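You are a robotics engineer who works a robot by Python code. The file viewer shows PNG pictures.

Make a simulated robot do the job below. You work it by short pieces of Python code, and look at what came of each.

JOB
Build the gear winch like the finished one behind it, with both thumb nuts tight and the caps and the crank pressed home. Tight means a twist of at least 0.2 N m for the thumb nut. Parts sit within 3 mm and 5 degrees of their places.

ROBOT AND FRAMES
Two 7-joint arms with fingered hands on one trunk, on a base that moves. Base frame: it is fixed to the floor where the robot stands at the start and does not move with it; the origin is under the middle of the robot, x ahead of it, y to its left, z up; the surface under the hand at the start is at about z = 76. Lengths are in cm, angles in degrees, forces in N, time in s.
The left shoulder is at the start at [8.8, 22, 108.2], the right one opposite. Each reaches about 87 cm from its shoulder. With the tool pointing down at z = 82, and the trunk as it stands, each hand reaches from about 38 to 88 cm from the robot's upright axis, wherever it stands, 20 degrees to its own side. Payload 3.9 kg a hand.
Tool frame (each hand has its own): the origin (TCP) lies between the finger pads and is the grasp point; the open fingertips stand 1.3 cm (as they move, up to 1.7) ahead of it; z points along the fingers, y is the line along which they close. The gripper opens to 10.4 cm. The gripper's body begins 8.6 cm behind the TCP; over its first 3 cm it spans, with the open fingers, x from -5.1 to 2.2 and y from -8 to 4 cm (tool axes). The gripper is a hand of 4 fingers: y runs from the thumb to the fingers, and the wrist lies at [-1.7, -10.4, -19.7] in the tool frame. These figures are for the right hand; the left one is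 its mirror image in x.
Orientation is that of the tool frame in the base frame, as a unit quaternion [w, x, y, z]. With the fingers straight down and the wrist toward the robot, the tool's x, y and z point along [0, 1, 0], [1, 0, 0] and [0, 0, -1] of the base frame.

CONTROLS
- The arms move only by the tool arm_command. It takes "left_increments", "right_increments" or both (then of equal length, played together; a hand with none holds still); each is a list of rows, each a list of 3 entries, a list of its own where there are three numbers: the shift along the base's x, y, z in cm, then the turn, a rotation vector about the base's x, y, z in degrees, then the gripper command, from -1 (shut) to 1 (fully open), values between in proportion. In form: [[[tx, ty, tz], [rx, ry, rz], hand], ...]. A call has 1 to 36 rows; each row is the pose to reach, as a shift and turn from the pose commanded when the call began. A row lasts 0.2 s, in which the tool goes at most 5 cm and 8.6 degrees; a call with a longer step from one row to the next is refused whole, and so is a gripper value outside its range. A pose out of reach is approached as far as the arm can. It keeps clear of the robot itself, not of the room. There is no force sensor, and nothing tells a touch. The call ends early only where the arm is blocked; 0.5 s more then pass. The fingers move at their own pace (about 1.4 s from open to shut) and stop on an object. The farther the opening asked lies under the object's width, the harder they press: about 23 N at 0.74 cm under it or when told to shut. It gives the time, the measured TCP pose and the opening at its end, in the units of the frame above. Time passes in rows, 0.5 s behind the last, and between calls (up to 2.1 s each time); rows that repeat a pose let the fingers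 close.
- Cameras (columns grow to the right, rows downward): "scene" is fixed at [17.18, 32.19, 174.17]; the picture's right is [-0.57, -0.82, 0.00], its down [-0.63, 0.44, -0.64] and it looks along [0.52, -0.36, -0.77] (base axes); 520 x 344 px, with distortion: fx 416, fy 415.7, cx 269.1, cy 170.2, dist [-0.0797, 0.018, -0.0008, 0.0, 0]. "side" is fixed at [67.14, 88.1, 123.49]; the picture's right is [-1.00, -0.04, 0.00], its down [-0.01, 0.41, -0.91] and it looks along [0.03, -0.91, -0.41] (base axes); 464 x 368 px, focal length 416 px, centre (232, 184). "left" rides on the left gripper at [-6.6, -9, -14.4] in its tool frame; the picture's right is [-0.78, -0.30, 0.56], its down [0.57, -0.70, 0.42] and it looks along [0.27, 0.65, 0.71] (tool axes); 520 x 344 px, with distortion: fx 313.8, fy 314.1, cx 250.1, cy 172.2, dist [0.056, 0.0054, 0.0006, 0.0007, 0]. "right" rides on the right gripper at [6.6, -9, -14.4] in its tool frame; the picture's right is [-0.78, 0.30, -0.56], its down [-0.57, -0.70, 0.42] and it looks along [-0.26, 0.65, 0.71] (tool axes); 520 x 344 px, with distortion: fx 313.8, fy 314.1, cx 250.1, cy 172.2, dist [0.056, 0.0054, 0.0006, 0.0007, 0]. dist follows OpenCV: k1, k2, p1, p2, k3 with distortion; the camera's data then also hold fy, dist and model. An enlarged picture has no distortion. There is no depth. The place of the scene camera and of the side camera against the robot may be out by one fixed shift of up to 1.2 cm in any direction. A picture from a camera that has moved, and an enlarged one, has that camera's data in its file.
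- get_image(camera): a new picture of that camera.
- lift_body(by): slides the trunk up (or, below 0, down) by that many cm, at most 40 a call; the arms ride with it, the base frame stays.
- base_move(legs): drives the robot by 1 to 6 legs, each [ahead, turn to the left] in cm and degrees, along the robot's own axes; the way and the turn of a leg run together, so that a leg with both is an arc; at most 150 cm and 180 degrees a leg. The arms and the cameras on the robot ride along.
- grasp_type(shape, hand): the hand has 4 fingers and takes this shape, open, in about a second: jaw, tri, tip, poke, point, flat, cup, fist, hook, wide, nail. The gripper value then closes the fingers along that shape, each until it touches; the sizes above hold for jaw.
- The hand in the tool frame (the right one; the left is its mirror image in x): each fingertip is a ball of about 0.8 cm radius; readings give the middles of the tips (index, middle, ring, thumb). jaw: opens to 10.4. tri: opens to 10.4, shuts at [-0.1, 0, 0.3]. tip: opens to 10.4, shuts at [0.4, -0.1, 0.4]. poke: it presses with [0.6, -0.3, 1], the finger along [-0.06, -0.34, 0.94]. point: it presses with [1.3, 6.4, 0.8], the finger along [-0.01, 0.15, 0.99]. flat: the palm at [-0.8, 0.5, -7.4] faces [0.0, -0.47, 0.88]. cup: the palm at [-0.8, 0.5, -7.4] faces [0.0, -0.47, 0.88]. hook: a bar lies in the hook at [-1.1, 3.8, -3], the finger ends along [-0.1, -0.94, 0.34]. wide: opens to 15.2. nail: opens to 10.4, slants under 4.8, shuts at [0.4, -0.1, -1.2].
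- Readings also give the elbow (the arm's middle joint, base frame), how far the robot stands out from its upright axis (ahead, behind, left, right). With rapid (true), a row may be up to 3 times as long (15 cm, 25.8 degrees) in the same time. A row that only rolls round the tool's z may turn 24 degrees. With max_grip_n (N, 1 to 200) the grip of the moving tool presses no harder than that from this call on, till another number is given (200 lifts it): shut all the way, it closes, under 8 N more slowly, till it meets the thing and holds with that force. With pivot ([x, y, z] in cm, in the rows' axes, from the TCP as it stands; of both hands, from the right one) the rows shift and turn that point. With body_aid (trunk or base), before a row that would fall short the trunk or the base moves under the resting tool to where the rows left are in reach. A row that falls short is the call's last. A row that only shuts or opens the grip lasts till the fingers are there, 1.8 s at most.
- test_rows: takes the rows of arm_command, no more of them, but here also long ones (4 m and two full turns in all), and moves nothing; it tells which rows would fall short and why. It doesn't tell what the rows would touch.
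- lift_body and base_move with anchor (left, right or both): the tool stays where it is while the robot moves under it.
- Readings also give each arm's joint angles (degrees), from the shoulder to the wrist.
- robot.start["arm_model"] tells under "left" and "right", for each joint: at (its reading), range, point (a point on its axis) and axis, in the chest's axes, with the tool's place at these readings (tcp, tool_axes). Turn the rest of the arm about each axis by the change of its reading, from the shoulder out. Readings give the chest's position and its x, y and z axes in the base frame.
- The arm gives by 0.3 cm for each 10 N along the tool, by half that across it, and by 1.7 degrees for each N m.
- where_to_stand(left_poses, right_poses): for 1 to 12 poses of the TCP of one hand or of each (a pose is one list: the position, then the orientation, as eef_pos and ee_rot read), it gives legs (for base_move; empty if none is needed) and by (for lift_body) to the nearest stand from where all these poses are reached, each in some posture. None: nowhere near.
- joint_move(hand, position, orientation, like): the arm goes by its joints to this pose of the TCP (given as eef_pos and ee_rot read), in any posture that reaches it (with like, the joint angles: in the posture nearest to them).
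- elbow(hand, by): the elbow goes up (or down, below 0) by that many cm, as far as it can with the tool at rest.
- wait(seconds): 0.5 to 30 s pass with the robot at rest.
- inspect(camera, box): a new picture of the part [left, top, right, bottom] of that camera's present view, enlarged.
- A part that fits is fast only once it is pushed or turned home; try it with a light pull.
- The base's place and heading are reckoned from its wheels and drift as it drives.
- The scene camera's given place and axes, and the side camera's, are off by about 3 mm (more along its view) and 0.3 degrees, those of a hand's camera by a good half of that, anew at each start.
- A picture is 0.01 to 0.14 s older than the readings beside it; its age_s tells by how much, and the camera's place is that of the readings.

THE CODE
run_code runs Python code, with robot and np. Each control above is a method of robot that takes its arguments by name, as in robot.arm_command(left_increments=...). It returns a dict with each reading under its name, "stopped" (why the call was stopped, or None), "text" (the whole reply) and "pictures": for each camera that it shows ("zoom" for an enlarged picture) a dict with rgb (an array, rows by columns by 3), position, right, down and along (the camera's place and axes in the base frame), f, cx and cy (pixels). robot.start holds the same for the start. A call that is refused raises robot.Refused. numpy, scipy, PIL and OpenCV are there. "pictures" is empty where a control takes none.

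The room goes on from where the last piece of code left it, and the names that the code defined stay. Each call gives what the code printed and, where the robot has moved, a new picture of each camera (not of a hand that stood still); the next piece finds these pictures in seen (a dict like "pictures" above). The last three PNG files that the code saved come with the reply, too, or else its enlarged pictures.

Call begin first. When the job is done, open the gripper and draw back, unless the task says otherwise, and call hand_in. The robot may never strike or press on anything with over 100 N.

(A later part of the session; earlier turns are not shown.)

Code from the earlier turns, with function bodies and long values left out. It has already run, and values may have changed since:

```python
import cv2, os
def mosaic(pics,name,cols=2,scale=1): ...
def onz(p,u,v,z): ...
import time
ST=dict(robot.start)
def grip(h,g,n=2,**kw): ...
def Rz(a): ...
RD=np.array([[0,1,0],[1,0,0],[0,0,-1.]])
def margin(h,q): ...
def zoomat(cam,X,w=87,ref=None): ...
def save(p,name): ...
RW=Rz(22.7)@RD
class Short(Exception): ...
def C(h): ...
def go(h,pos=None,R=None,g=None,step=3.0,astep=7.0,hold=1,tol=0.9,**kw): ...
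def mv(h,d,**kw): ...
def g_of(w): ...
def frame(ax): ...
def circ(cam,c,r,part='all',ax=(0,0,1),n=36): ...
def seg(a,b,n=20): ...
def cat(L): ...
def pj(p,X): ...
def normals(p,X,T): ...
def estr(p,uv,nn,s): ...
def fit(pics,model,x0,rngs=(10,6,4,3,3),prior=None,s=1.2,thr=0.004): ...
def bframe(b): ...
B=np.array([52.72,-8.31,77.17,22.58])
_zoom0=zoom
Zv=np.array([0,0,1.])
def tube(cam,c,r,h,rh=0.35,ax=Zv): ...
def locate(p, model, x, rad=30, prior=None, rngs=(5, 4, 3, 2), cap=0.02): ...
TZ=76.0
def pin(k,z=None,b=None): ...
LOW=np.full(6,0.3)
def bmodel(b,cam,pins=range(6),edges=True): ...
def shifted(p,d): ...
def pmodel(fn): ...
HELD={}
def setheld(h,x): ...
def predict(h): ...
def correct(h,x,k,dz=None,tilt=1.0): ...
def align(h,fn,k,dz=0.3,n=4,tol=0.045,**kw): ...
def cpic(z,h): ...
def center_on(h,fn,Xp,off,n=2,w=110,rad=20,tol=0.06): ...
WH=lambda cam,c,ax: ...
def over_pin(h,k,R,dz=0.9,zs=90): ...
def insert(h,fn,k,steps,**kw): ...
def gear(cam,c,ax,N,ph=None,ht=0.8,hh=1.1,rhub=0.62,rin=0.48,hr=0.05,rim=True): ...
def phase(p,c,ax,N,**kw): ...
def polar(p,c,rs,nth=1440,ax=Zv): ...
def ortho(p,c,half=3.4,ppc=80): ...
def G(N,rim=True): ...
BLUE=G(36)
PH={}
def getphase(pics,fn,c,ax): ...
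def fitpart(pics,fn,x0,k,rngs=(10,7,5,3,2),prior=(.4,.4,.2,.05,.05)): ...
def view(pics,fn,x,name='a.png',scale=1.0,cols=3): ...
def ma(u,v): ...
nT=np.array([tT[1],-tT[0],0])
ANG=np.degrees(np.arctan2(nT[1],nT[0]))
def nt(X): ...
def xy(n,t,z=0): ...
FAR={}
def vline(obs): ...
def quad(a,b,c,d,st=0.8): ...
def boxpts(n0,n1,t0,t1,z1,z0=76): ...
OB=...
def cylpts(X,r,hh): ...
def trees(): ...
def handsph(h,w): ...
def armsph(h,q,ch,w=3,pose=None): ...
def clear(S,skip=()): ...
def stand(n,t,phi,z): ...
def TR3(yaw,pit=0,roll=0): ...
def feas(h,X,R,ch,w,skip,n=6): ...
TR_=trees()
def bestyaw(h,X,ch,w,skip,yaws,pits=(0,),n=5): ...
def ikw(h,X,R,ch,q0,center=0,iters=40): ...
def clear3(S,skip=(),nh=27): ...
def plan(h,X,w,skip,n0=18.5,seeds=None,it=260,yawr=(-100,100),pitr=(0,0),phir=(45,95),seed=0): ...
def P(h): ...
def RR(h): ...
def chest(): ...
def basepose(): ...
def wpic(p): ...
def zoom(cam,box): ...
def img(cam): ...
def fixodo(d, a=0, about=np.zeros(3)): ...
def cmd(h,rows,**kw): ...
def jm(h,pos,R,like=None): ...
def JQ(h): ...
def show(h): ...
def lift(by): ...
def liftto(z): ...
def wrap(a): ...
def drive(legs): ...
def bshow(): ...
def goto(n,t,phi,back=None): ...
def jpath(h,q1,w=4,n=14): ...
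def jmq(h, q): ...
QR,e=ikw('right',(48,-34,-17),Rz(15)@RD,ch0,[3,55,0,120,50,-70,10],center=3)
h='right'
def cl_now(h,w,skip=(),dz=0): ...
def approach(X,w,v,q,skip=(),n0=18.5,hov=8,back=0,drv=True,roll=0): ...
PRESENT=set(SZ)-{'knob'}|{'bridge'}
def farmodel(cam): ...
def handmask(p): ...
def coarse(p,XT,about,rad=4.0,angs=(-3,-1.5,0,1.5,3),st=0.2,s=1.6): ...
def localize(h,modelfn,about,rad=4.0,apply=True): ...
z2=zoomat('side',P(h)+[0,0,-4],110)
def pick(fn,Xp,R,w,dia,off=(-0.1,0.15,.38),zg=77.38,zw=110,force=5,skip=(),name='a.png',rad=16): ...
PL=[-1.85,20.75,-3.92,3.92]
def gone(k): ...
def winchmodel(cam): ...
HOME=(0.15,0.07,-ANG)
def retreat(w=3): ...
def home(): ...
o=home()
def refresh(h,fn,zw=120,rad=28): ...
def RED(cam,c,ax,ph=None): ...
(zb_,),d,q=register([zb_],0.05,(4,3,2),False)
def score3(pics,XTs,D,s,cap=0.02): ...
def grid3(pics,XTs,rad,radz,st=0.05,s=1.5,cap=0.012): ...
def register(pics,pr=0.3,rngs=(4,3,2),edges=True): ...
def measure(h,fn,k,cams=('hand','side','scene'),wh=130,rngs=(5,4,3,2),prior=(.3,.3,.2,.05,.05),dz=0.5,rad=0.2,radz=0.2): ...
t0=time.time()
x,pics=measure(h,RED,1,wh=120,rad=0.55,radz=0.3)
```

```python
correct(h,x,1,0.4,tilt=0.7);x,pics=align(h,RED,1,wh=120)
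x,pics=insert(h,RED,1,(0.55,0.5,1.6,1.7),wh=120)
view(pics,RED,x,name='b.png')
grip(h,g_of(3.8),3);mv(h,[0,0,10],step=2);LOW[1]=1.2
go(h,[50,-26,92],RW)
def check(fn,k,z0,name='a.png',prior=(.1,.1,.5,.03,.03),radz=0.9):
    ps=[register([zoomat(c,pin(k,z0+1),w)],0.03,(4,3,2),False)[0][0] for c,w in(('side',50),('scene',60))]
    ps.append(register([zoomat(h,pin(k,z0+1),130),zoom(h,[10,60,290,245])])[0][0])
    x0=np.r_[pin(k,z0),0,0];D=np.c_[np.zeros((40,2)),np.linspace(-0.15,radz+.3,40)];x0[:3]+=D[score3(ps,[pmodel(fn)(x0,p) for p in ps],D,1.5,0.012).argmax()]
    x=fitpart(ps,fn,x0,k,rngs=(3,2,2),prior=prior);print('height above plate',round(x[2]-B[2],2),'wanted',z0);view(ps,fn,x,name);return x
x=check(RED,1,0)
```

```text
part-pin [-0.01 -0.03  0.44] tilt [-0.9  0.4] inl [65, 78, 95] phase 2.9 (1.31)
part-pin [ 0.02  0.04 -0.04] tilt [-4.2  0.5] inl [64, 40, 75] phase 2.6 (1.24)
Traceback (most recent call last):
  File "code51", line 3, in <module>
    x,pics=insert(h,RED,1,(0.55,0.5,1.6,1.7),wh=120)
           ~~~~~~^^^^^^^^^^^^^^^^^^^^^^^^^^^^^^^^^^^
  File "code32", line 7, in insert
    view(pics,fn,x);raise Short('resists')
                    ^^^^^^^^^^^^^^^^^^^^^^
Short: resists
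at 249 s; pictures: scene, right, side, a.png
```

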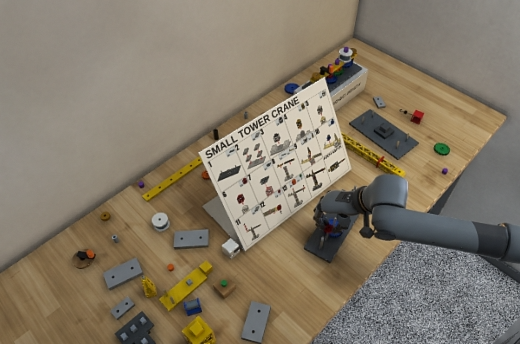

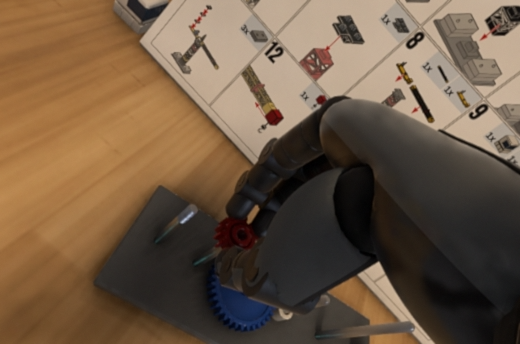

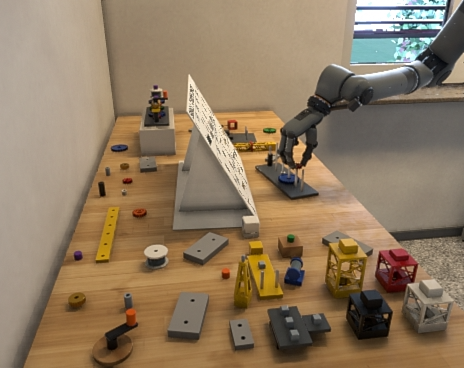

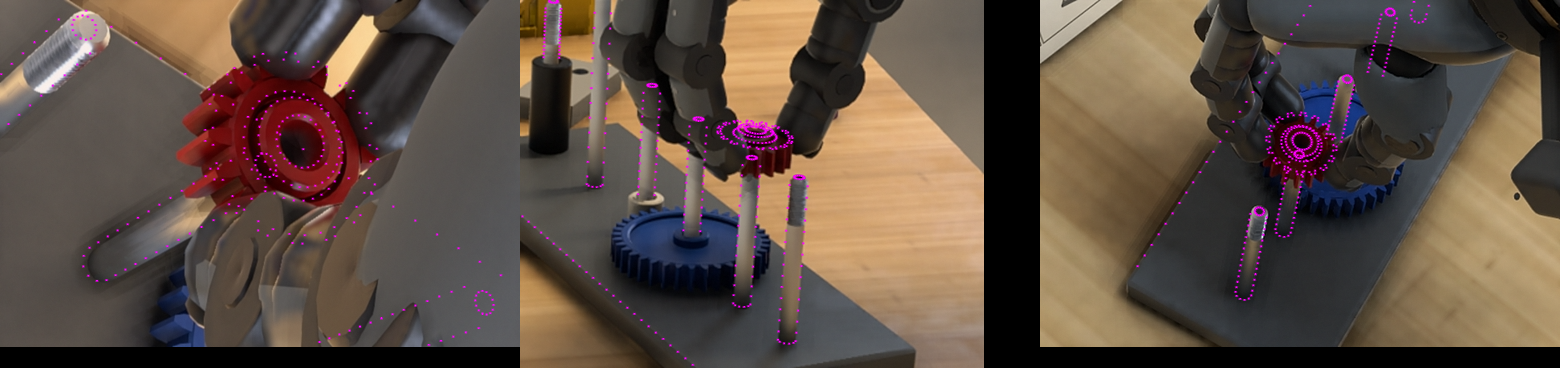

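```python
def mkgear(N,rin):
    def f(cam,c,ax,ph=None):
        c=np.array(c,float);a,b,w=frame(ax);rp=0.075*N
        L=[circ(cam,c+w*0.9,rin,'all',w,n=int(24+12*rin))]
        if ph is not None:
            d=cam-c;a0=np.arctan2(d@b,d@a);k0=int(np.round((a0-np.radians(ph))/(2*np.pi/N)));m=max(2,int(N*0.2))
            for k in range(k0-m,k0+m+1):
                th=np.radians(ph)+k*2*np.pi/N;er=np.cos(th)*a+np.sin(th)*b;et=-np.sin(th)*a+np.cos(th)*b
                for s in(1,-1): X=c+er*(rp+0.14)+s*et*0.04;L.append(seg(X+w*.08,X+w*.82,3))
        L.append(gear(cam,c,ax,N,ph,0.9,1.08,0.60,rim=False));return cat(L)
    f.N=N;return f
RED=mkgear(16,0.735);BLUE=mkgear(36,2.23);GREEN=mkgear(32,1.93);ORANGE=mkgear(20,1.03)
setheld(h,np.r_[predict(h)[:3],0,0])
x,pics=measure(h,RED,1,wh=100,prior=(.3,.3,.2,.03,.03));view(pics,RED,x,cols=2,scale=1.4)
```

```text
part-pin [-0.02 -0.06 -0.  ] tilt [-3.4  2.2] inl [65, 62, 70] phase 8.7 (1.17)
at 249 s; pictures: a.png
```

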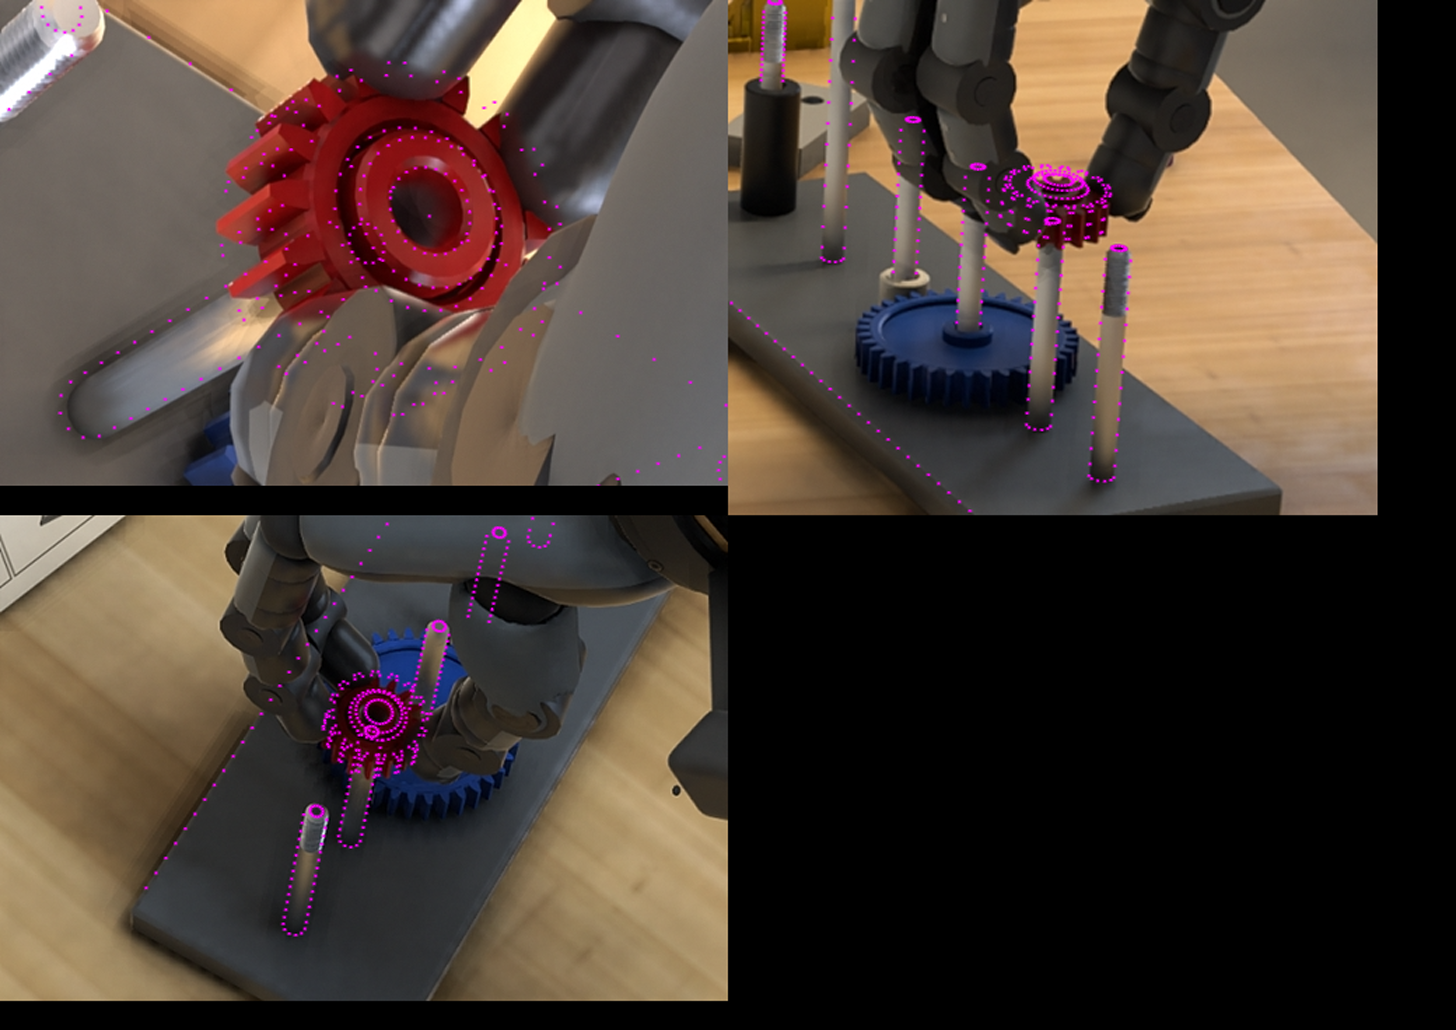

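```python
HBOX=[196,198,296,264]
def inhand(): return cv2.GaussianBlur(_zoom0(h,HBOX)['rgb'].astype(np.float32),(0,0),1.2)
def slip(a,b,uv,r=45):
    u,v=[int(round(t)) for t in uv];f=lambda I:cv2.Laplacian(np.sqrt(I+5).sum(2),cv2.CV_32F,ksize=5)
    T=f(a)[max(v-r,0):v+r,max(u-r,0):u+r];m=cv2.matchTemplate(f(b),T,cv2.TM_CCOEFF_NORMED);_,s,_,(x,y)=cv2.minMaxLoc(m)
    return x-max(u-r,0),y-max(v-r,0),round(s,2)
def insert(h,fn,k,steps,top=1.0,maxtilt=7,**kw):
    x=predict(h);z=cpic(zoom(h,HBOX),h) if False else zoom(h,HBOX);uv=pj(z,(P(h)+RR(h)@HELD[h][0]+Zv*top)[None])[0];ref=inhand()
    for dz in steps:
        zexp=x[2]-dz;mv(h,[0,0,-dz],step=0.2 if dz<1 else 0.5,hold=1);sl=slip(ref,inhand(),uv);print(' slip px',sl,'dz',round(P(h)[2]-C(h)[2],2),end=' ')
        x,pics=measure(h,fn,k,**kw)
        if (x[2]-zexp>0.25) or P(h)[2]-C(h)[2]>0.35 or np.degrees(np.hypot(x[3],x[4]))>maxtilt or (np.hypot(sl[0],sl[1])>14 and sl[2]>0.6):
            view(pics,fn,x);raise Short('resists')
    return x,pics
x,pics=insert(h,RED,1,(0.25,0.3,0.5),wh=100,prior=(.3,.3,.2,.02,.02));view(pics,RED,x)
```

```text
slip px (0, 0, 0.96) dz 0.05 part-pin [-0.01  0.   -0.38] tilt [1.3 0.5] inl [84, 105, 110] phase 1.4 (1.44)
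 slip px (0, 0, 0.75) dz 0.01 part-pin [ 0.01 -0.01 -0.68] tilt [0.3 1.2] inl [54, 96, 101] phase 2.0 (1.34)
 slip px (0, 0, 0.6) dz -0.0 part-pin [-0.05  0.02 -1.24] tilt [1.5 1.5] inl [60, 98, 106] phase 2.8 (1.34)
at 252 s; pictures: scene, right, side, a.png
```

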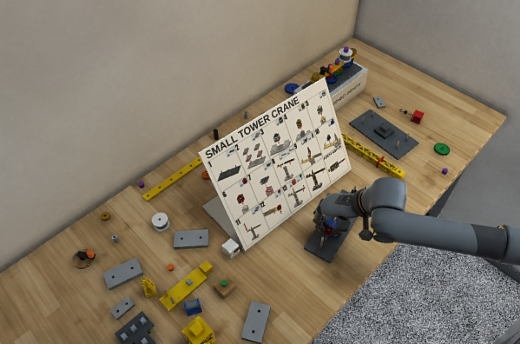

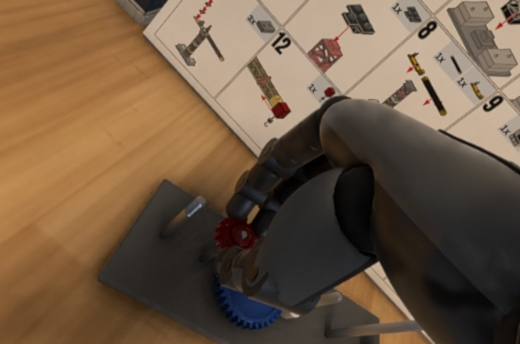

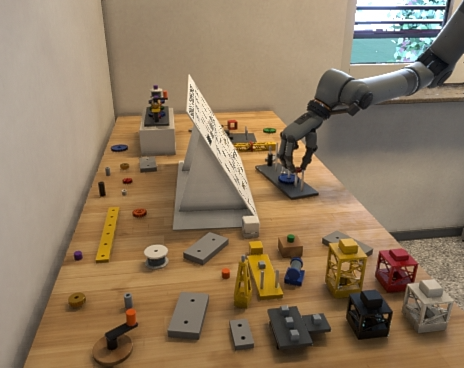

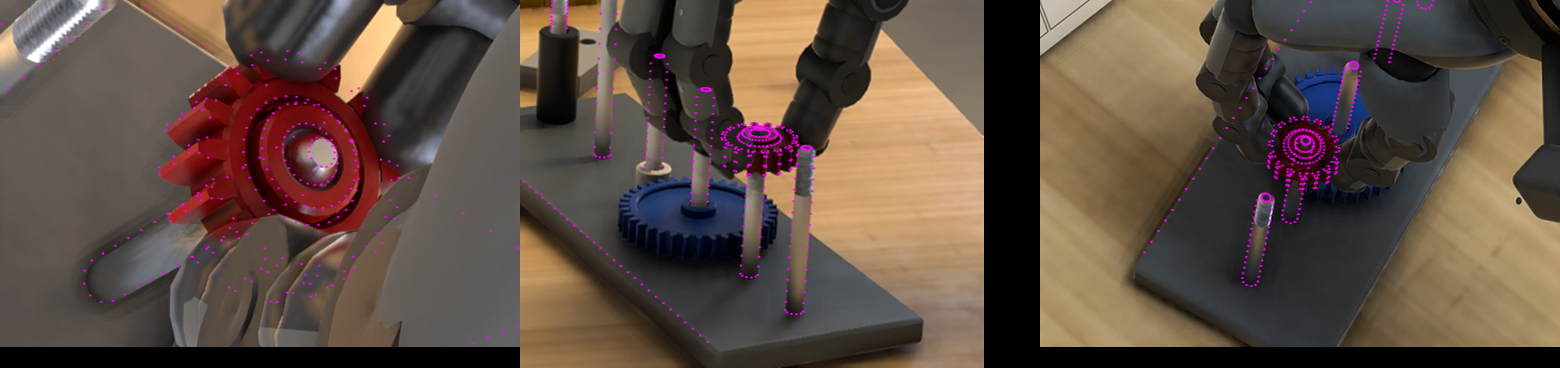

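```python
x,pics=insert(h,RED,1,(1.5,1.3),wh=100,prior=(.3,.3,.2,.02,.02))
grip(h,g_of(3.8),3);mv(h,[0,0,10],step=2);LOW[1]=1.2
go(h,[50,-20,91],RW)
def check(fn,k,z0,name='a.png',prior=(.1,.1,.5,.03,.03),radz=0.9,zw=87):
    ps=[register([zoomat(c,pin(k,z0+1),w)],0.03,(4,3,2),False)[0][0] for c,w in(('side',45),('scene',55))]
    ps.append(register([zoomat(h,pin(k,z0+1),zw),zoom(h,[10,100,290,285])])[0][0])
    x0=np.r_[pin(k,z0),0,0];D=np.c_[np.zeros((40,2)),np.linspace(-0.15,radz+.3,40)];x0[:3]+=D[score3(ps,[pmodel(fn)(x0,p) for p in ps],D,1.5,0.012).argmax()]
    x=fitpart(ps,fn,x0,k,rngs=(3,2,2),prior=prior);print('height above plate',round(x[2]-B[2],2),'wanted',z0);mosaic(ps,name,cols=3);return x
x=check(RED,1,0)
```

```text
slip px (0, 0, 0.72) dz 0.12 part-pin [-0.03 -0.02 -2.61] tilt [1.8 0.3] inl [70, 81, 78] phase 2.2 (1.41)
 slip px (0, 1, 0.72) dz -0.06 part-pin [ 0.01 -0.   -3.81] tilt [-3.6  2.1] inl [61, 63, 91] phase 2.7 (1.26)
part-pin [-0.03 -0.02 -5.43] tilt [-0.   0.8] inl [129, 121, 57] phase 5.3 (1.38)
height above plate 0.07 wanted 0
at 259 s; pictures: scene, right, side, a.png
```

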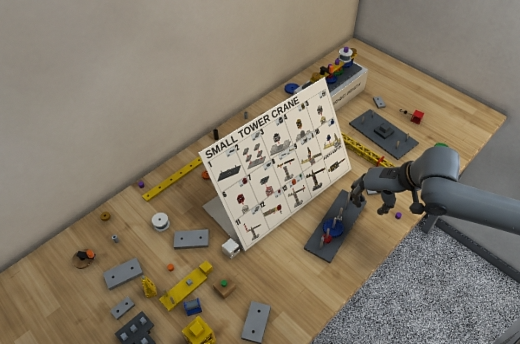

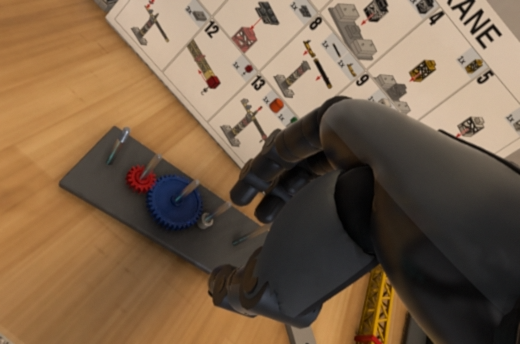

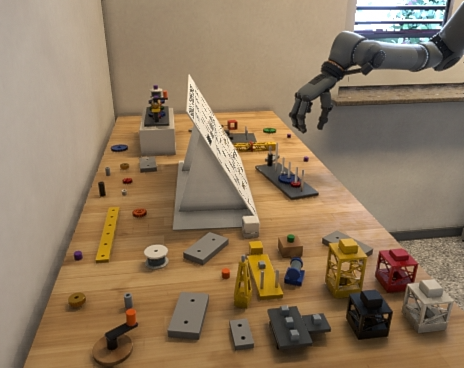

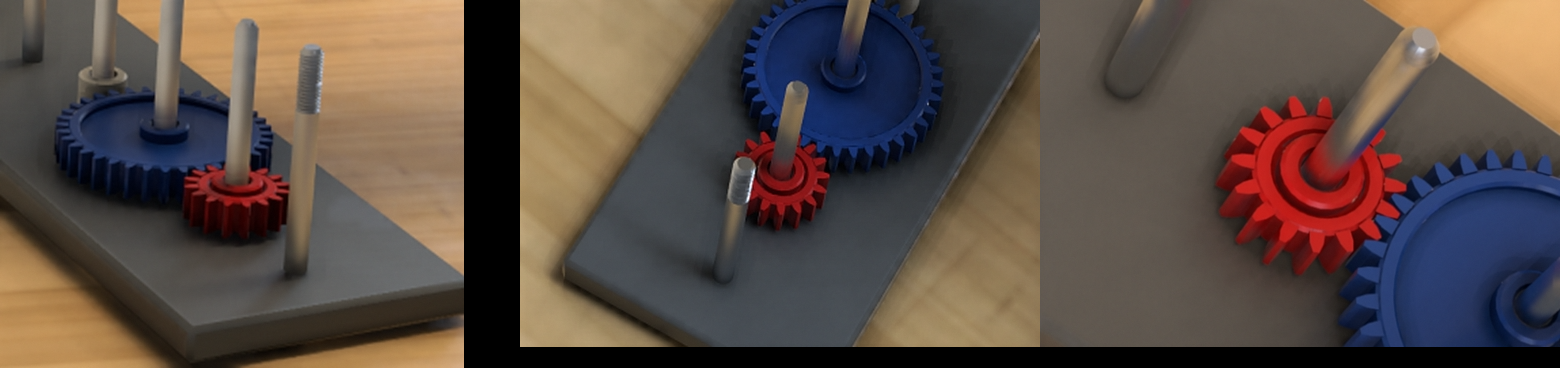

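```python
KT,KD=1.028,0.96
def leg(L,A):
    p0,a0=basepose();drive([[L/KD,A/KT]]);p1,a1=basepose();da=wrap(a1-a0)
    if abs(da-A)>90: da+=360*np.sign(A)
    fixodo((p1-p0)*(1-KD),0);fixodo(np.zeros(3),-(KT-1)*da,basepose()[0])
def goto(n,t,phi,back=None):
    p,a=basepose();d=xy(n,t)-p;L=np.linalg.norm(d[:2]);hd=np.degrees(np.arctan2(d[1],d[0]));fin=ANG+phi
    cost=lambda x:abs(wrap(x-a))+abs(wrap(fin-x))
    if back is None: back=cost(hd+180)<cost(hd)
    if back: hd+=180;L=-L
    if abs(L)>0.7: leg(0,wrap(hd-a));leg(L,0)
    a=basepose()[1]
    if abs(wrap(fin-a))>0.4: leg(0,wrap(fin-a))
    bshow()
def tuck():
    if C(h)[2]<106: go(h,[C(h)[0],C(h)[1],max(C(h)[2],96)]);go(h,[50,-27,108],Rz(15)@RD)
    jmq(h,QR)
def approach(X,w,v,q,skip=(),n0=18.3,hov=8,back=0,drv=True,roll=0,minb=3):
    R=TR3(v[3],v[4],roll)
    if drv:
        if chest()[0][2]<133: liftto(135)
        goto(n0,v[0],v[1])
    liftto(min(148,v[2]+27));dzc=chest()[0][2]-v[2]
    Xh=np.array(X,float)+[0,0,hov+dzc]-nT*back;Xt=Xh.copy();Xt[2]=max(Xh[2],114);Xt-=nT*max(0,Xt@nT-92)
    q1,e=ikw(h,Xh,R,chest(),q);q1,e=ikw(h,Xt,R,chest(),q1);print('top',q1.round(0),round(e,2),jpath(h,q1,w))
    if e>0.2: raise Short('ik')
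    grip(h,g_of(w),1);jmq(h,q1);localize(h,farmodel,X,rad=4);bshow();go(h,Xh,R);show(h)
    cs=[cl_now(h,w,skip,-d) for d in np.linspace(0,dzc,8)];print('descent',min(c[0] for c in cs),min(c[1] for c in cs),min(c[3] for c in cs))
    if min(c[3] for c in cs)<minb or min(c[0] for c in cs)<2.5 or min(c[1] for c in cs)<1.5: raise Short('tight')
    lift(-dzc);o=localize(h,farmodel,X,rad=1.5);go(h,np.array(X,float)+[0,0,hov]-nT*back,R,hold=2);show(h);return o
OB['crank']=np.vstack([cylpts(xy(91.5,27),2.6,.8),cylpts(xy(91.5,27),.9,3.2)]);TR_=trees()
GREY=lambda cam,c,ax:tube(cam,c,.645,2.25,.34,ax)
SEEDA=[[-20,45,5,75,15,-78,120],[10,30,-20,60,10,-60,80]]
for o in plan(h,FAR['grey1']+[0,0,1.8],2.4,('grey1',),seeds=SEEDA,phir=(30,80),yawr=(-50,10)): print(*o)
```

```text
7.9 [ 63.2  32.4 128.6 -46.7   0. ] [ -1.  52.  -5.  52.  20. -45.  74.] (10.9, 2.7, 'knob', 7.8)
8.1 [ 62.7  36.9 131.2 -34.8   0. ] [ -1.  40.  22.  46.  14. -37.  43.] (10.6, 3.4, 'knob', 8.3)
at 259 s; pictures: none, as the robot has not moved
```

```python
pl=img('left');print([nt(onz(pl,u,v,TZ)) for u,v in((234,133),(226,77))],nt(onz(pl,153,1,103)))
OB['board2']=boxpts(60,88,50,100,104);TR_=trees()
def plan(h,X,w,skip,n0=18.3,seeds=None,it=300,yawr=(-100,100),pitr=(0,0),phir=(45,95),tr=None,seed=0,zr=(120,146),roll=0):
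    rs=np.random.RandomState(seed);sg=1 if h=='right' else -1;tX=nt(X)[1];tr=tr or (max(tX-45,-62),min(tX+45,28))
    lo=np.array([tr[0],phir[0],zr[0],yawr[0],pitr[0]]);hi=np.array([tr[1],phir[1],zr[1],yawr[1],pitr[1]])
    def ev(v,q0):
        ch=stand(n0,v[0],sg*v[1],v[2]);q,e=ikw(h,X,TR3(v[3],v[4],roll),ch,q0)
        if e>0.1: return -50-e,q,None
        c=clear3(armsph(h,q,ch,w),skip)
        s=min(c[0]*3.5,c[1]*3.5,c[3],(margin(h,q)-8)/3,(q[3]-25)/2.5,(abs(q[5])-10)/2.5,8)+0.01*c[3]-0.03*abs(v[4])
        return s,q,c
    res=[]
    for q0 in seeds or ([-15,95,-55,50,-70,50,-65],[-20,45,5,75,15,-78,120]):
        bs=(-99,np.array(q0,float),None);bv=None
        for i in range(it):
            v=rs.uniform(lo,hi) if (i<50 or bv is None) else np.clip(bv+rs.randn(5)*(hi-lo)*rs.choice([.02,.05,.12]),lo,hi)
            o=ev(v,(np.array(q0,float) if i<50 else bs[1])+rs.randn(7)*4)
            if o[0]>bs[0]: bs=o;bv=v
        res.append((round(bs[0],1),bv.round(1),bs[1].round(0),bs[2]))
    return res
res=plan(h,FAR['grey1']+[0,0,1.8],2.4,('grey1',),seeds=SEEDA,phir=(30,85),yawr=(-55,10))
for o in res: print(*o)
o=max(res,key=lambda o:o[0]);assert o[0]>5
v,q=o[1],o[2];tuck();approach(FAR['grey1']+[0,0,1.8],2.4,v,q,skip=('grey1',))
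pick(GREY,FAR['grey1'],TR3(v[3]),2.4,1.0,off=(-0.12,0.2,.38),zg=77.65,skip=('grey1',))
```

```text
[array([83.97, 57.41]), array([102.93,  55.88])] [97.62 55.81]
6.8 [ 27.8  34.3 134.7 -55.    0. ] [ 23.  29. -29.  46.   3. -70. 111.] (11.2, 2.3, 'knob', 6.7)
7.0 [ 28.   49.4 137.6 -55.    0. ] [  7.  30.  -4.  50.  -6. -66. 107.] (11.2, 2.3, 'knob', 6.9)
base nt [19.55 28.48] phi 49.7 chest z 134.8
top [  -5.   38.   13.  100.    1. -105.   91.] 0.0 (9.7, 99.0, np.float64(112.8))
 loc [ 0.21 -1.15 -0.21] ratio 1.22 [121]
base nt [19.52 29.4 ] phi 50.0 chest z 148.1
right [85.96 34.7  96.16] nt [90.92 18.07] open 2.51 J [-4, 32, 3, 74, -4, -80, 101]
descent 11.2 5.6 13.3
 loc [ 0.07 -0.11 -0.24] ratio 1.22 [170]
right [86.04 34.74 85.64] nt [91.  18.1] open 2.51 J [-4, 32, 3, 75, -4, -80, 102]
 seen [-0.12  0.08] [60]
 clear (11.2, 2.0, 'knob', 6.4)
 part [85.8  34.69] [51] off [-0.16  0.14]
 part [85.83 34.6 ] [55] off [-0.04  0.08]
 part [85.8  34.55] [58] off [-0.06  0.01]
 z 77.5 77.65
 open 0.35 [[0.78, 0.95, 0.39], [-1.06, 0.78, 0.26], [-2.99, -0.6, -6.23], [0.0, -1.04, 0.26]]
at 289 s; pictures: scene, right, left, side, a.png
```

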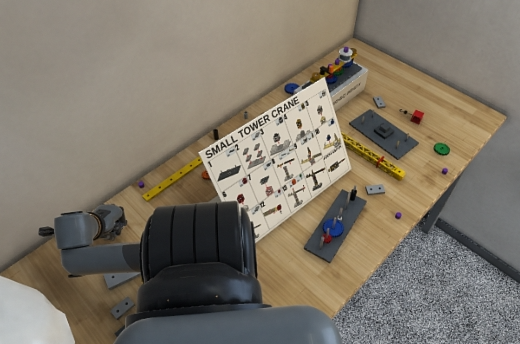

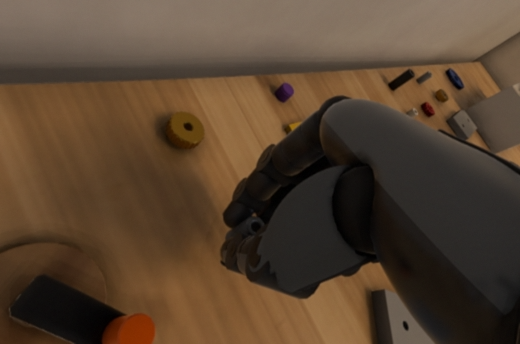

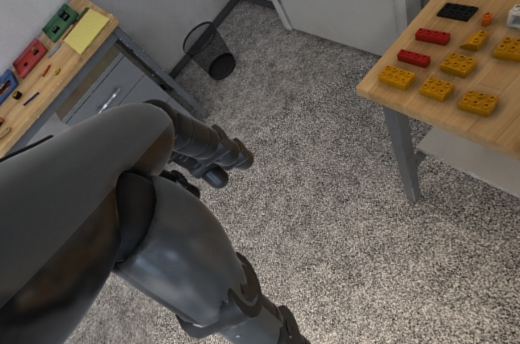

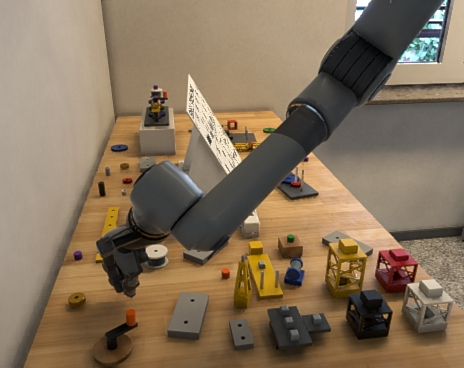

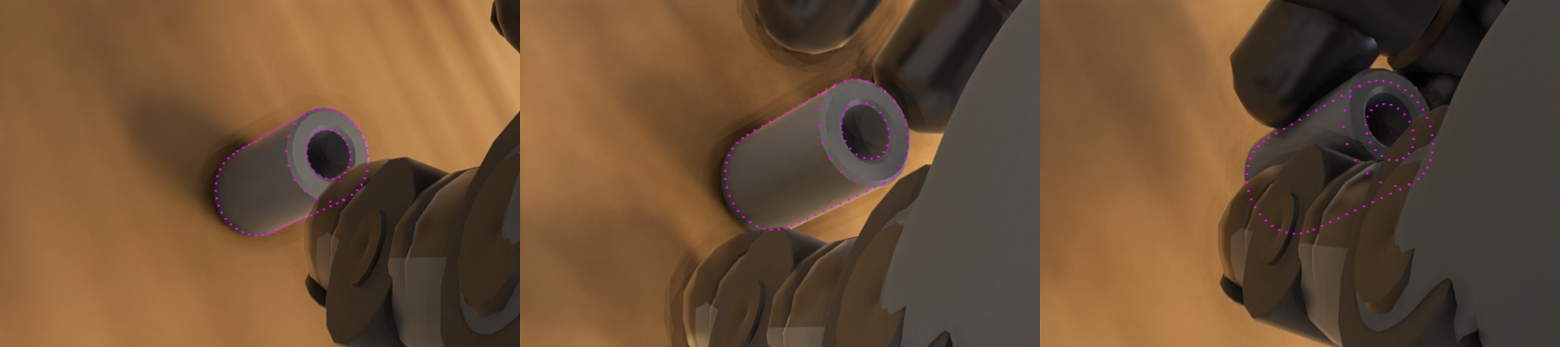

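```python
def leg(L,A):
    p0,a0=basepose();drive([[L,A/KT]]);p1,a1=basepose();da=wrap(a1-a0)
    if abs(da-A)>90: da+=360*np.sign(A)
    fixodo((p1-p0)*(1-KD),0);fixodo(np.zeros(3),-(KT-1)*da,basepose()[0])
def first(fn,k,wh=110,R=None,**kw):
    over_pin(h,k,RW if R is None else R)
    z1=zoomat(h,predict(h)[:3],wh);z3=zoom(h,[10,150,290,335]);_,d,q=register([z1,z3]);print(' reg',d,q)
    x,pics=measure(h,fn,k,wh=wh,rad=0.55,radz=0.3,**kw);view(pics,fn,x);return x,pics
gone('grey1');retreat();o=home();x,pics=first(GREY,1)
```

```text
ascent 11.3 3.0 9.2
base nt [-0.44 -0.15] phi -10.5 chest z 135.0
 loc [-0.22  0.57 -0.41] ratio 1.32 [413]
base nt [-0.5  -1.12] phi -10.0 chest z 129.2
 loc [ 0.1  -0.09 -0.16] ratio 1.35 [347]
right [ 50.86 -25.99  92.88] nt [ 45.13 -35.01] open 0.24 J [-1, 51, -19, 122, 38, -59, 15]
 reg [-0.07  0.01  0.08] [55, 157]
part-pin [ 0.01 -0.08  1.07] tilt [-0.5  0.5] inl [23, 42, 55]
at 313 s; pictures: scene, right, left, side, a.png
```

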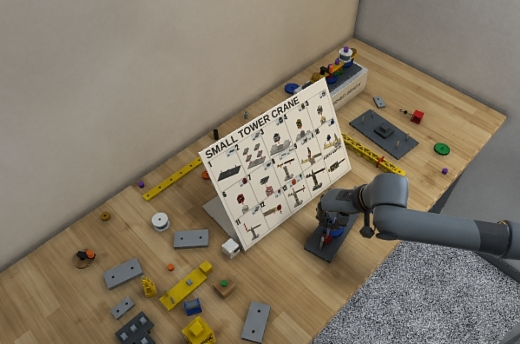

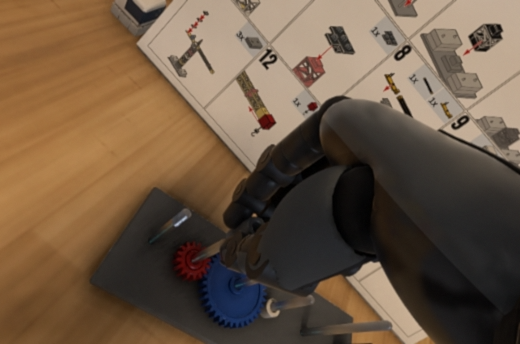

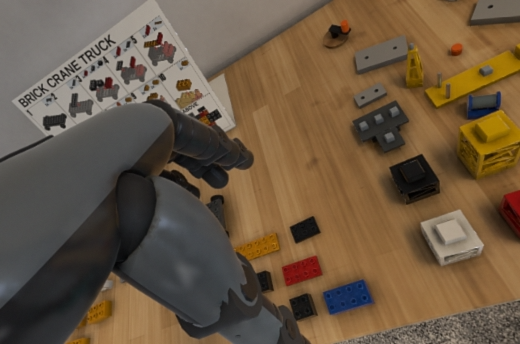

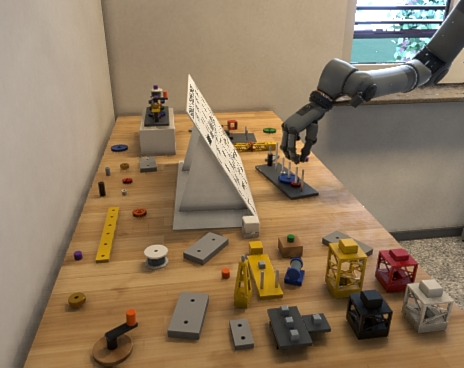

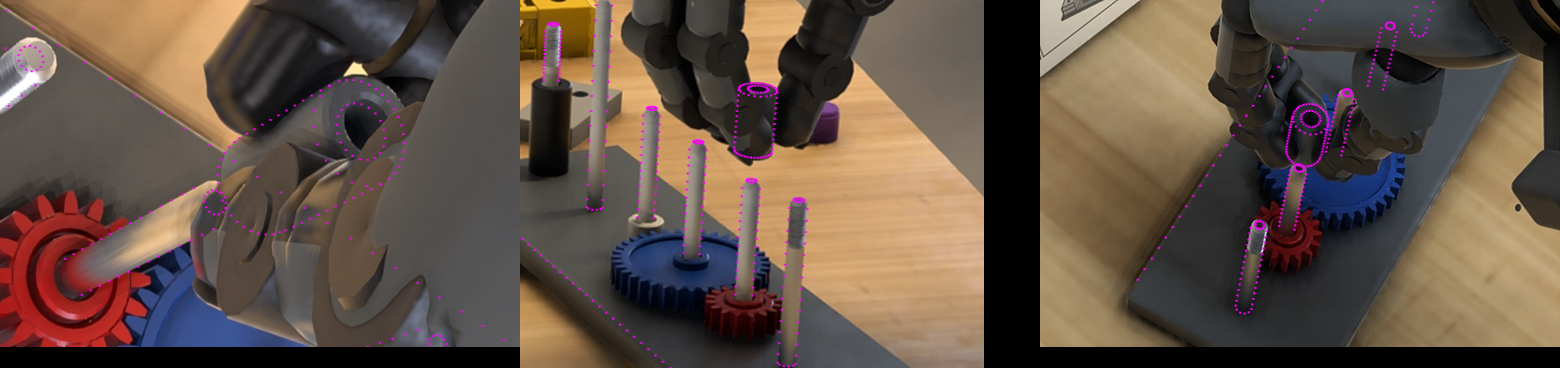

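```python
def place(fn,k,x,zrel,wopen,top=1.0,wh=110,prior=(.3,.3,.2,.03,.03),tilt=1.0):
    correct(h,x,k,0.35,tilt=tilt);x,pics=align(h,fn,k,wh=wh,prior=prior)
    if np.hypot(*(x[:2]-pin(k)[:2]))>0.09: view(pics,fn,x);raise Short('not aligned')
    x,pics=insert(h,fn,k,(x[2]-pin(k)[2]+0.25,0.4,0.6),top=top,wh=wh,prior=prior)
    rest=x[2]-(B[2]+zrel);n=int(np.ceil(rest/1.7))
    if rest>0.2: x,pics=insert(h,fn,k,[rest/n]*n,top=top,wh=wh,prior=prior)
    grip(h,g_of(wopen),3);go(h,[C(h)[0],C(h)[1],91],step=2);go(h,[50,-20,91],RW)
place(GREY,1,x,1.6,2.8,top=2.2);LOW[1]=3.45
x=check(GREY,1,1.08)
for nm,w,sk in(('red2',3.6,()),):
    res=plan(h,FAR[nm]+[0,0,1.4],w,(nm,)+sk,phir=(55,92),it=400)
    for o in res: print(nm,*o)
```

```text
part-pin [0.01 0.13 0.36] tilt [ 0.9 -0.9] inl [33, 41, 54] 
part-pin [-0.07 -0.04  0.44] tilt [1.2 0.4] inl [34, 36, 50] 
part-pin [-0.08 -0.    0.25] tilt [-0.1  0. ] inl [40, 39, 44] 
part-pin [ 0.07 -0.05  0.33] tilt [-0.   0.1] inl [35, 43, 52] 
 slip px (5, -1, 0.48) dz 0.0 part-pin [ 0.04 -0.01 -0.28] tilt [3.  0.1] inl [20, 35, 51] 
 slip px (4, -1, 0.45) dz 0.05 part-pin [-0.02  0.01 -0.57] tilt [ 3.6 -0. ] inl [38, 30, 45] 
 slip px (4, -3, 0.54) dz -0.04 part-pin [-0.   -0.01 -1.18] tilt [ 2.8 -0.3] inl [32, 37, 50] 
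 slip px (0, -1, 0.58) dz 0.04 part-pin [-0.07  0.   -2.64] tilt [ 2.5 -1.6] inl [25, 41, 59] 
 slip px (-1, 1, 0.55) dz 0.09 part-pin [-0.04  0.07 -3.82] tilt [ 2.2 -1. ] inl [18, 43, 48] 
part-pin [-0.02  0.04 -4.24] tilt [-0.1 -0.2] inl [52, 51, 49] 
height above plate 1.26 wanted 1.08
red2 6.4 [-31.8  89.6 122.5 -79.8   0. ] [-22.  96. -61.  54. -61.  51. -61.] (3.6, 2.5, 'plate', 6.3)
red2 4.5 [-52.7  72.2 120.4  86.8   0. ] [  8.  84. -37.  60. 141. -40. -70.] (5.1, 2.3, 'white2', 4.5)
at 325 s; pictures: scene, right, side, a.png
```

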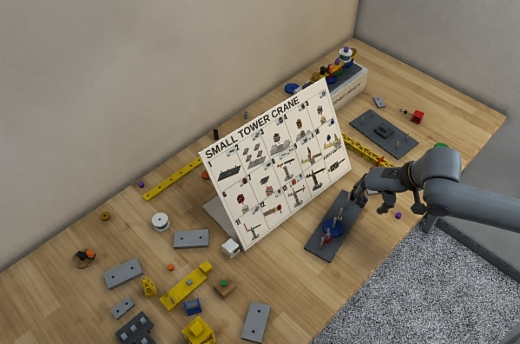

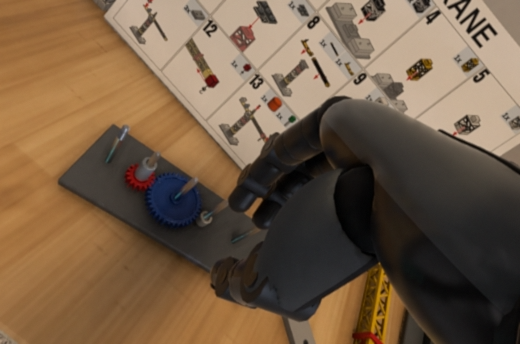

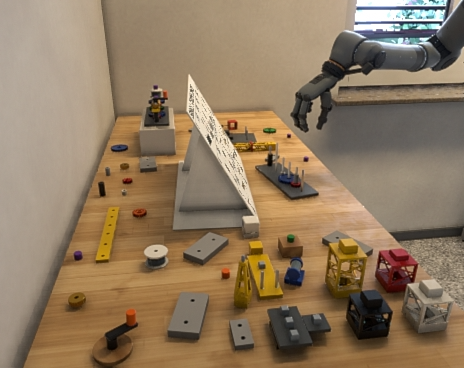

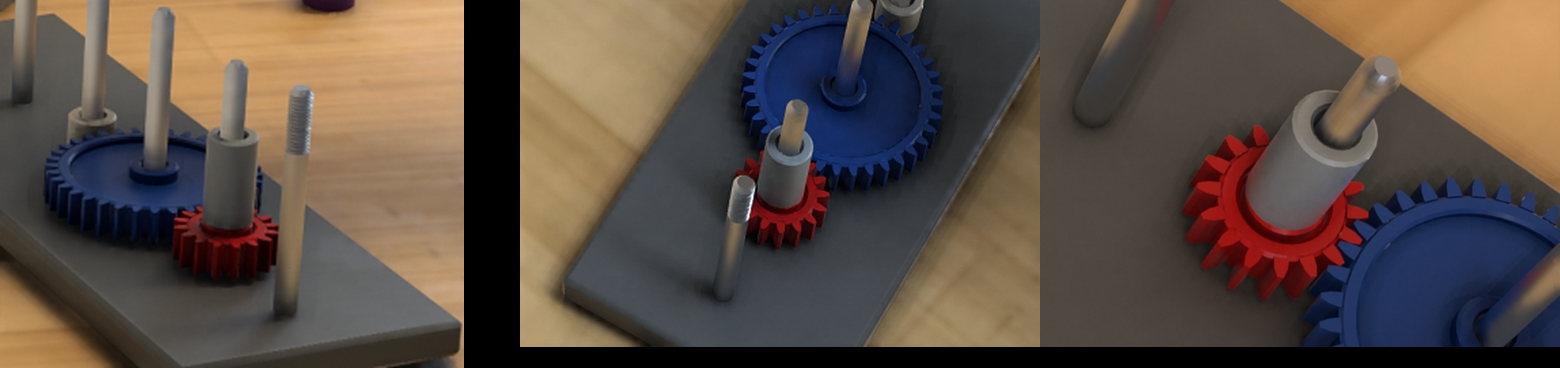

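```python
_goto0=goto
def goto(n,t,phi):
    p,a=basepose();n1,t1=nt(p)
    if n>10 and n1<10 and t<-8:
        _goto0(n,0,90,back=False);p,a=basepose();d=nt(p)-[n,t];hd=np.degrees(np.arctan2(d[1],d[0]));assert 80<hd<100,hd
        _goto0(n,t,phi,back=True)
    elif n<10 and n1>10 and t1<-8:
        _goto0(18.0,0,0,back=False);_goto0(n,t,phi,back=True)
    elif n>10 and n1>10:
        _goto0(n,t,phi,back=bool(t<t1))
    else: _goto0(n,t,phi,back=bool(n<n1))
v,q=res[0][1],res[0][2];tuck()
o=approach(FAR['red2']+[0,0,1.4],3.6,v,q,skip=('red2',));print(cl_now(h,3.6),cl_now(h,3.6,('red2',),-8))
z2=zoomat('side',P(h)+[-8,0,10],200);mosaic([o,z2],'a.png',scale=1.3)
```

```text
base nt [18.48 -0.03] phi 88.7 chest z 134.9
base nt [ 18.23 -30.43] phi 89.2 chest z 134.9
top [-36. 123. -67.  81. -35.  40. -72.] 0.0 (6.4, -0.5, np.float64(100.3))
Traceback (most recent call last):
  File "code59", line 14, in <module>
    o=approach(FAR['red2']+[0,0,1.4],3.6,v,q,skip=('red2',));print(cl_now(h,3.6),cl_now(h,3.6,('red2',),-8))
  File "code55", line 28, in approach
    grip(h,g_of(w),1);jmq(h,q1);localize(h,farmodel,X,rad=4);bshow();go(h,Xh,R);show(h)
                      ~~~^^^^^^
  File "code44", line 64, in jmq
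    if min(cl[:2])<3.5: raise Short(f'joint path {cl}')
                        ^^^^^^^^^^^^^^^^^^^^^^^^^^^^^^^
Short: joint path (6.4, -0.5, np.float64(100.2))
at 344 s; pictures: scene, right, left, side
```

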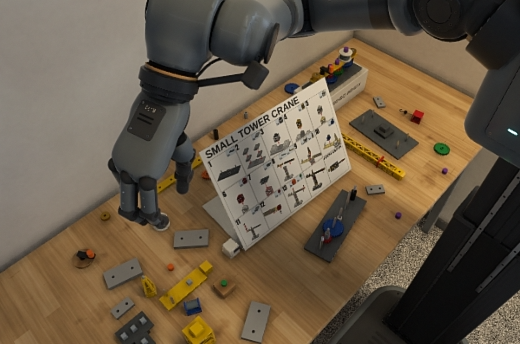

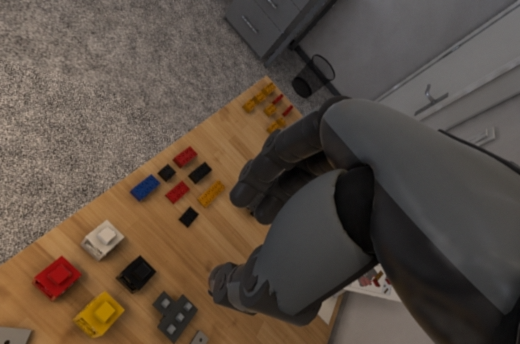

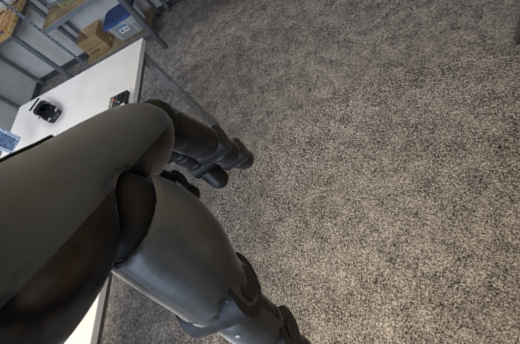

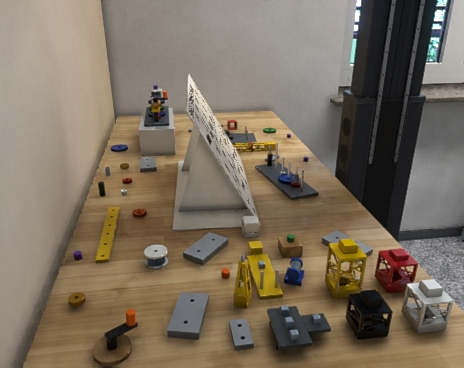

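```python
def pathcl(h,qs,w=4,n=9):
    ch=chest();m=99;lo=999;inner=99
    for a,b in zip(qs[:-1],qs[1:]):
        for s in np.linspace(0,1,n):
            S=armsph(h,a+(b-a)*s,ch,w);c=clear3(S);m=min(m,c[0]*1.5,c[1],c[3]);lo=min(lo,S[:27,2].min())
            L=(S[:27,:3]-ch[0])@ch[1];inner=min(inner,np.hypot(L[:,0],L[:,1]).min())
    return m,lo,inner
def jroute(h,q1,w=4):
    q0=JQ(h);q1=np.array(q1,float);m,lo,inner=pathcl(h,[q0,q1],w,16)
    zmin=min(armsph(h,q,chest(),w)[:27,2].min() for q in(q0,q1))
    if m>6 and lo>zmin-4: return jmq(h,q1)
    rs=np.random.RandomState(0);bs=(-99,None);mid=(q0+q1)/2
    for i in range(120):
        qm=(mid if i<40 else bs[1])+rs.randn(7)*(22 if i<40 else 9)
        if margin(h,qm)<12 or abs(qm[1]-90)<6 or abs(qm[5])<8: 
            if bs[1] is None: bs=(-98,mid)
            continue
        m,lo,inner=pathcl(h,[q0,qm,q1],w,7);s=min(m,9,lo-zmin+10,inner-30)-0.012*np.linalg.norm(qm-mid)
        if s>bs[0]: bs=(s,qm,m,lo)
    print(' via',bs[1].round(0),np.round(bs[2:],1))
    if bs[0]<4: raise Short('no route')
    jmq(h,bs[1]);return jmq(h,q1)
def approach(X,w,v,q,skip=(),n0=18.3,hov=8,back=0,drv=True,roll=0,minb=3):
    R=TR3(v[3],v[4],roll)
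    if drv:
        if chest()[0][2]<133: liftto(135)
        goto(n0,v[0],v[1])
    liftto(min(148,v[2]+27));dzc=chest()[0][2]-v[2]
    Xh=np.array(X,float)+[0,0,hov+dzc]-nT*back;Xt=Xh.copy();Xt[2]=max(Xh[2],114);Xt-=nT*max(0,Xt@nT-92)
    q1,e=ikw(h,Xh,R,chest(),q);q1,e=ikw(h,Xt,R,chest(),q1);print('top',q1.round(0),round(e,2))
    if e>0.2: raise Short('ik')
    grip(h,g_of(w),1);jroute(h,q1);show(h);localize(h,farmodel,X,rad=4);bshow();go(h,Xh,R);show(h)
    cs=[cl_now(h,w,skip,-d) for d in np.linspace(0,dzc,8)];print('descent',min(c[0] for c in cs),min(c[1] for c in cs),min(c[3] for c in cs))
    if min(c[3] for c in cs)<minb or min(c[0] for c in cs)<2.5 or min(c[1] for c in cs)<1.5: raise Short('tight')
    lift(-dzc);o=localize(h,farmodel,X,rad=1.5);go(h,np.array(X,float)+[0,0,hov]-nT*back,R,hold=2);show(h);return o
def retreat(w=3):
    z=chest()[0][2];cs=[cl_now(h,w,(),d) for d in np.linspace(1,148-z,8)];print('ascent',min(c[0] for c in cs),min(c[1] for c in cs),min(c[3] for c in cs))
    liftto(148);X=C(h);X[2]=max(X[2],114);X-=nT*max(0,X@nT-92);go(h,X,step=2);jroute(h,QR);liftto(135)
o=approach(FAR['red2']+[0,0,1.4],3.6,v,q,skip=('red2',),drv=False);print(cl_now(h,3.6),cl_now(h,3.6,('red2',),-8))
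z2=zoomat('side',P(h)+[-8,0,10],200);mosaic([o,z2],'a.png',scale=1.3)
```

```text
top [-36. 123. -67.  81. -35.  40. -72.] 0.0
 via [ 23. 128. -11.  77.  13. -24. -75.] [  9.6 113.2]
right [ 96.56 -15.31 113.94] nt [ 92.02 -33.04] open 3.48 J [-36, 123, -67, 80, -35, 40, -72]
 loc [-0.06  0.32 -0.3 ] ratio 1.19 [106]
base nt [ 18.22 -31.14] phi 89.5 chest z 148.1
right [ 99.45 -14.64 110.94] nt [ 94.98 -32.91] open 3.48 J [-36, 112, -59, 66, -44, 47, -69]
descent 3.5 7.6 8.8
 loc [ 0.02  0.23 -0.18] ratio 1.45 [100]
right [ 99.54 -14.78  85.35] nt [ 95.04 -33.07] open 3.48 J [-34, 112, -61, 66, -44, 48, -68]
(3.3, 7.2, 'red2', 9.0) (3.3, 2.5, 'plate', 5.7)
at 358 s; pictures: scene, right, left, side, a.png
```

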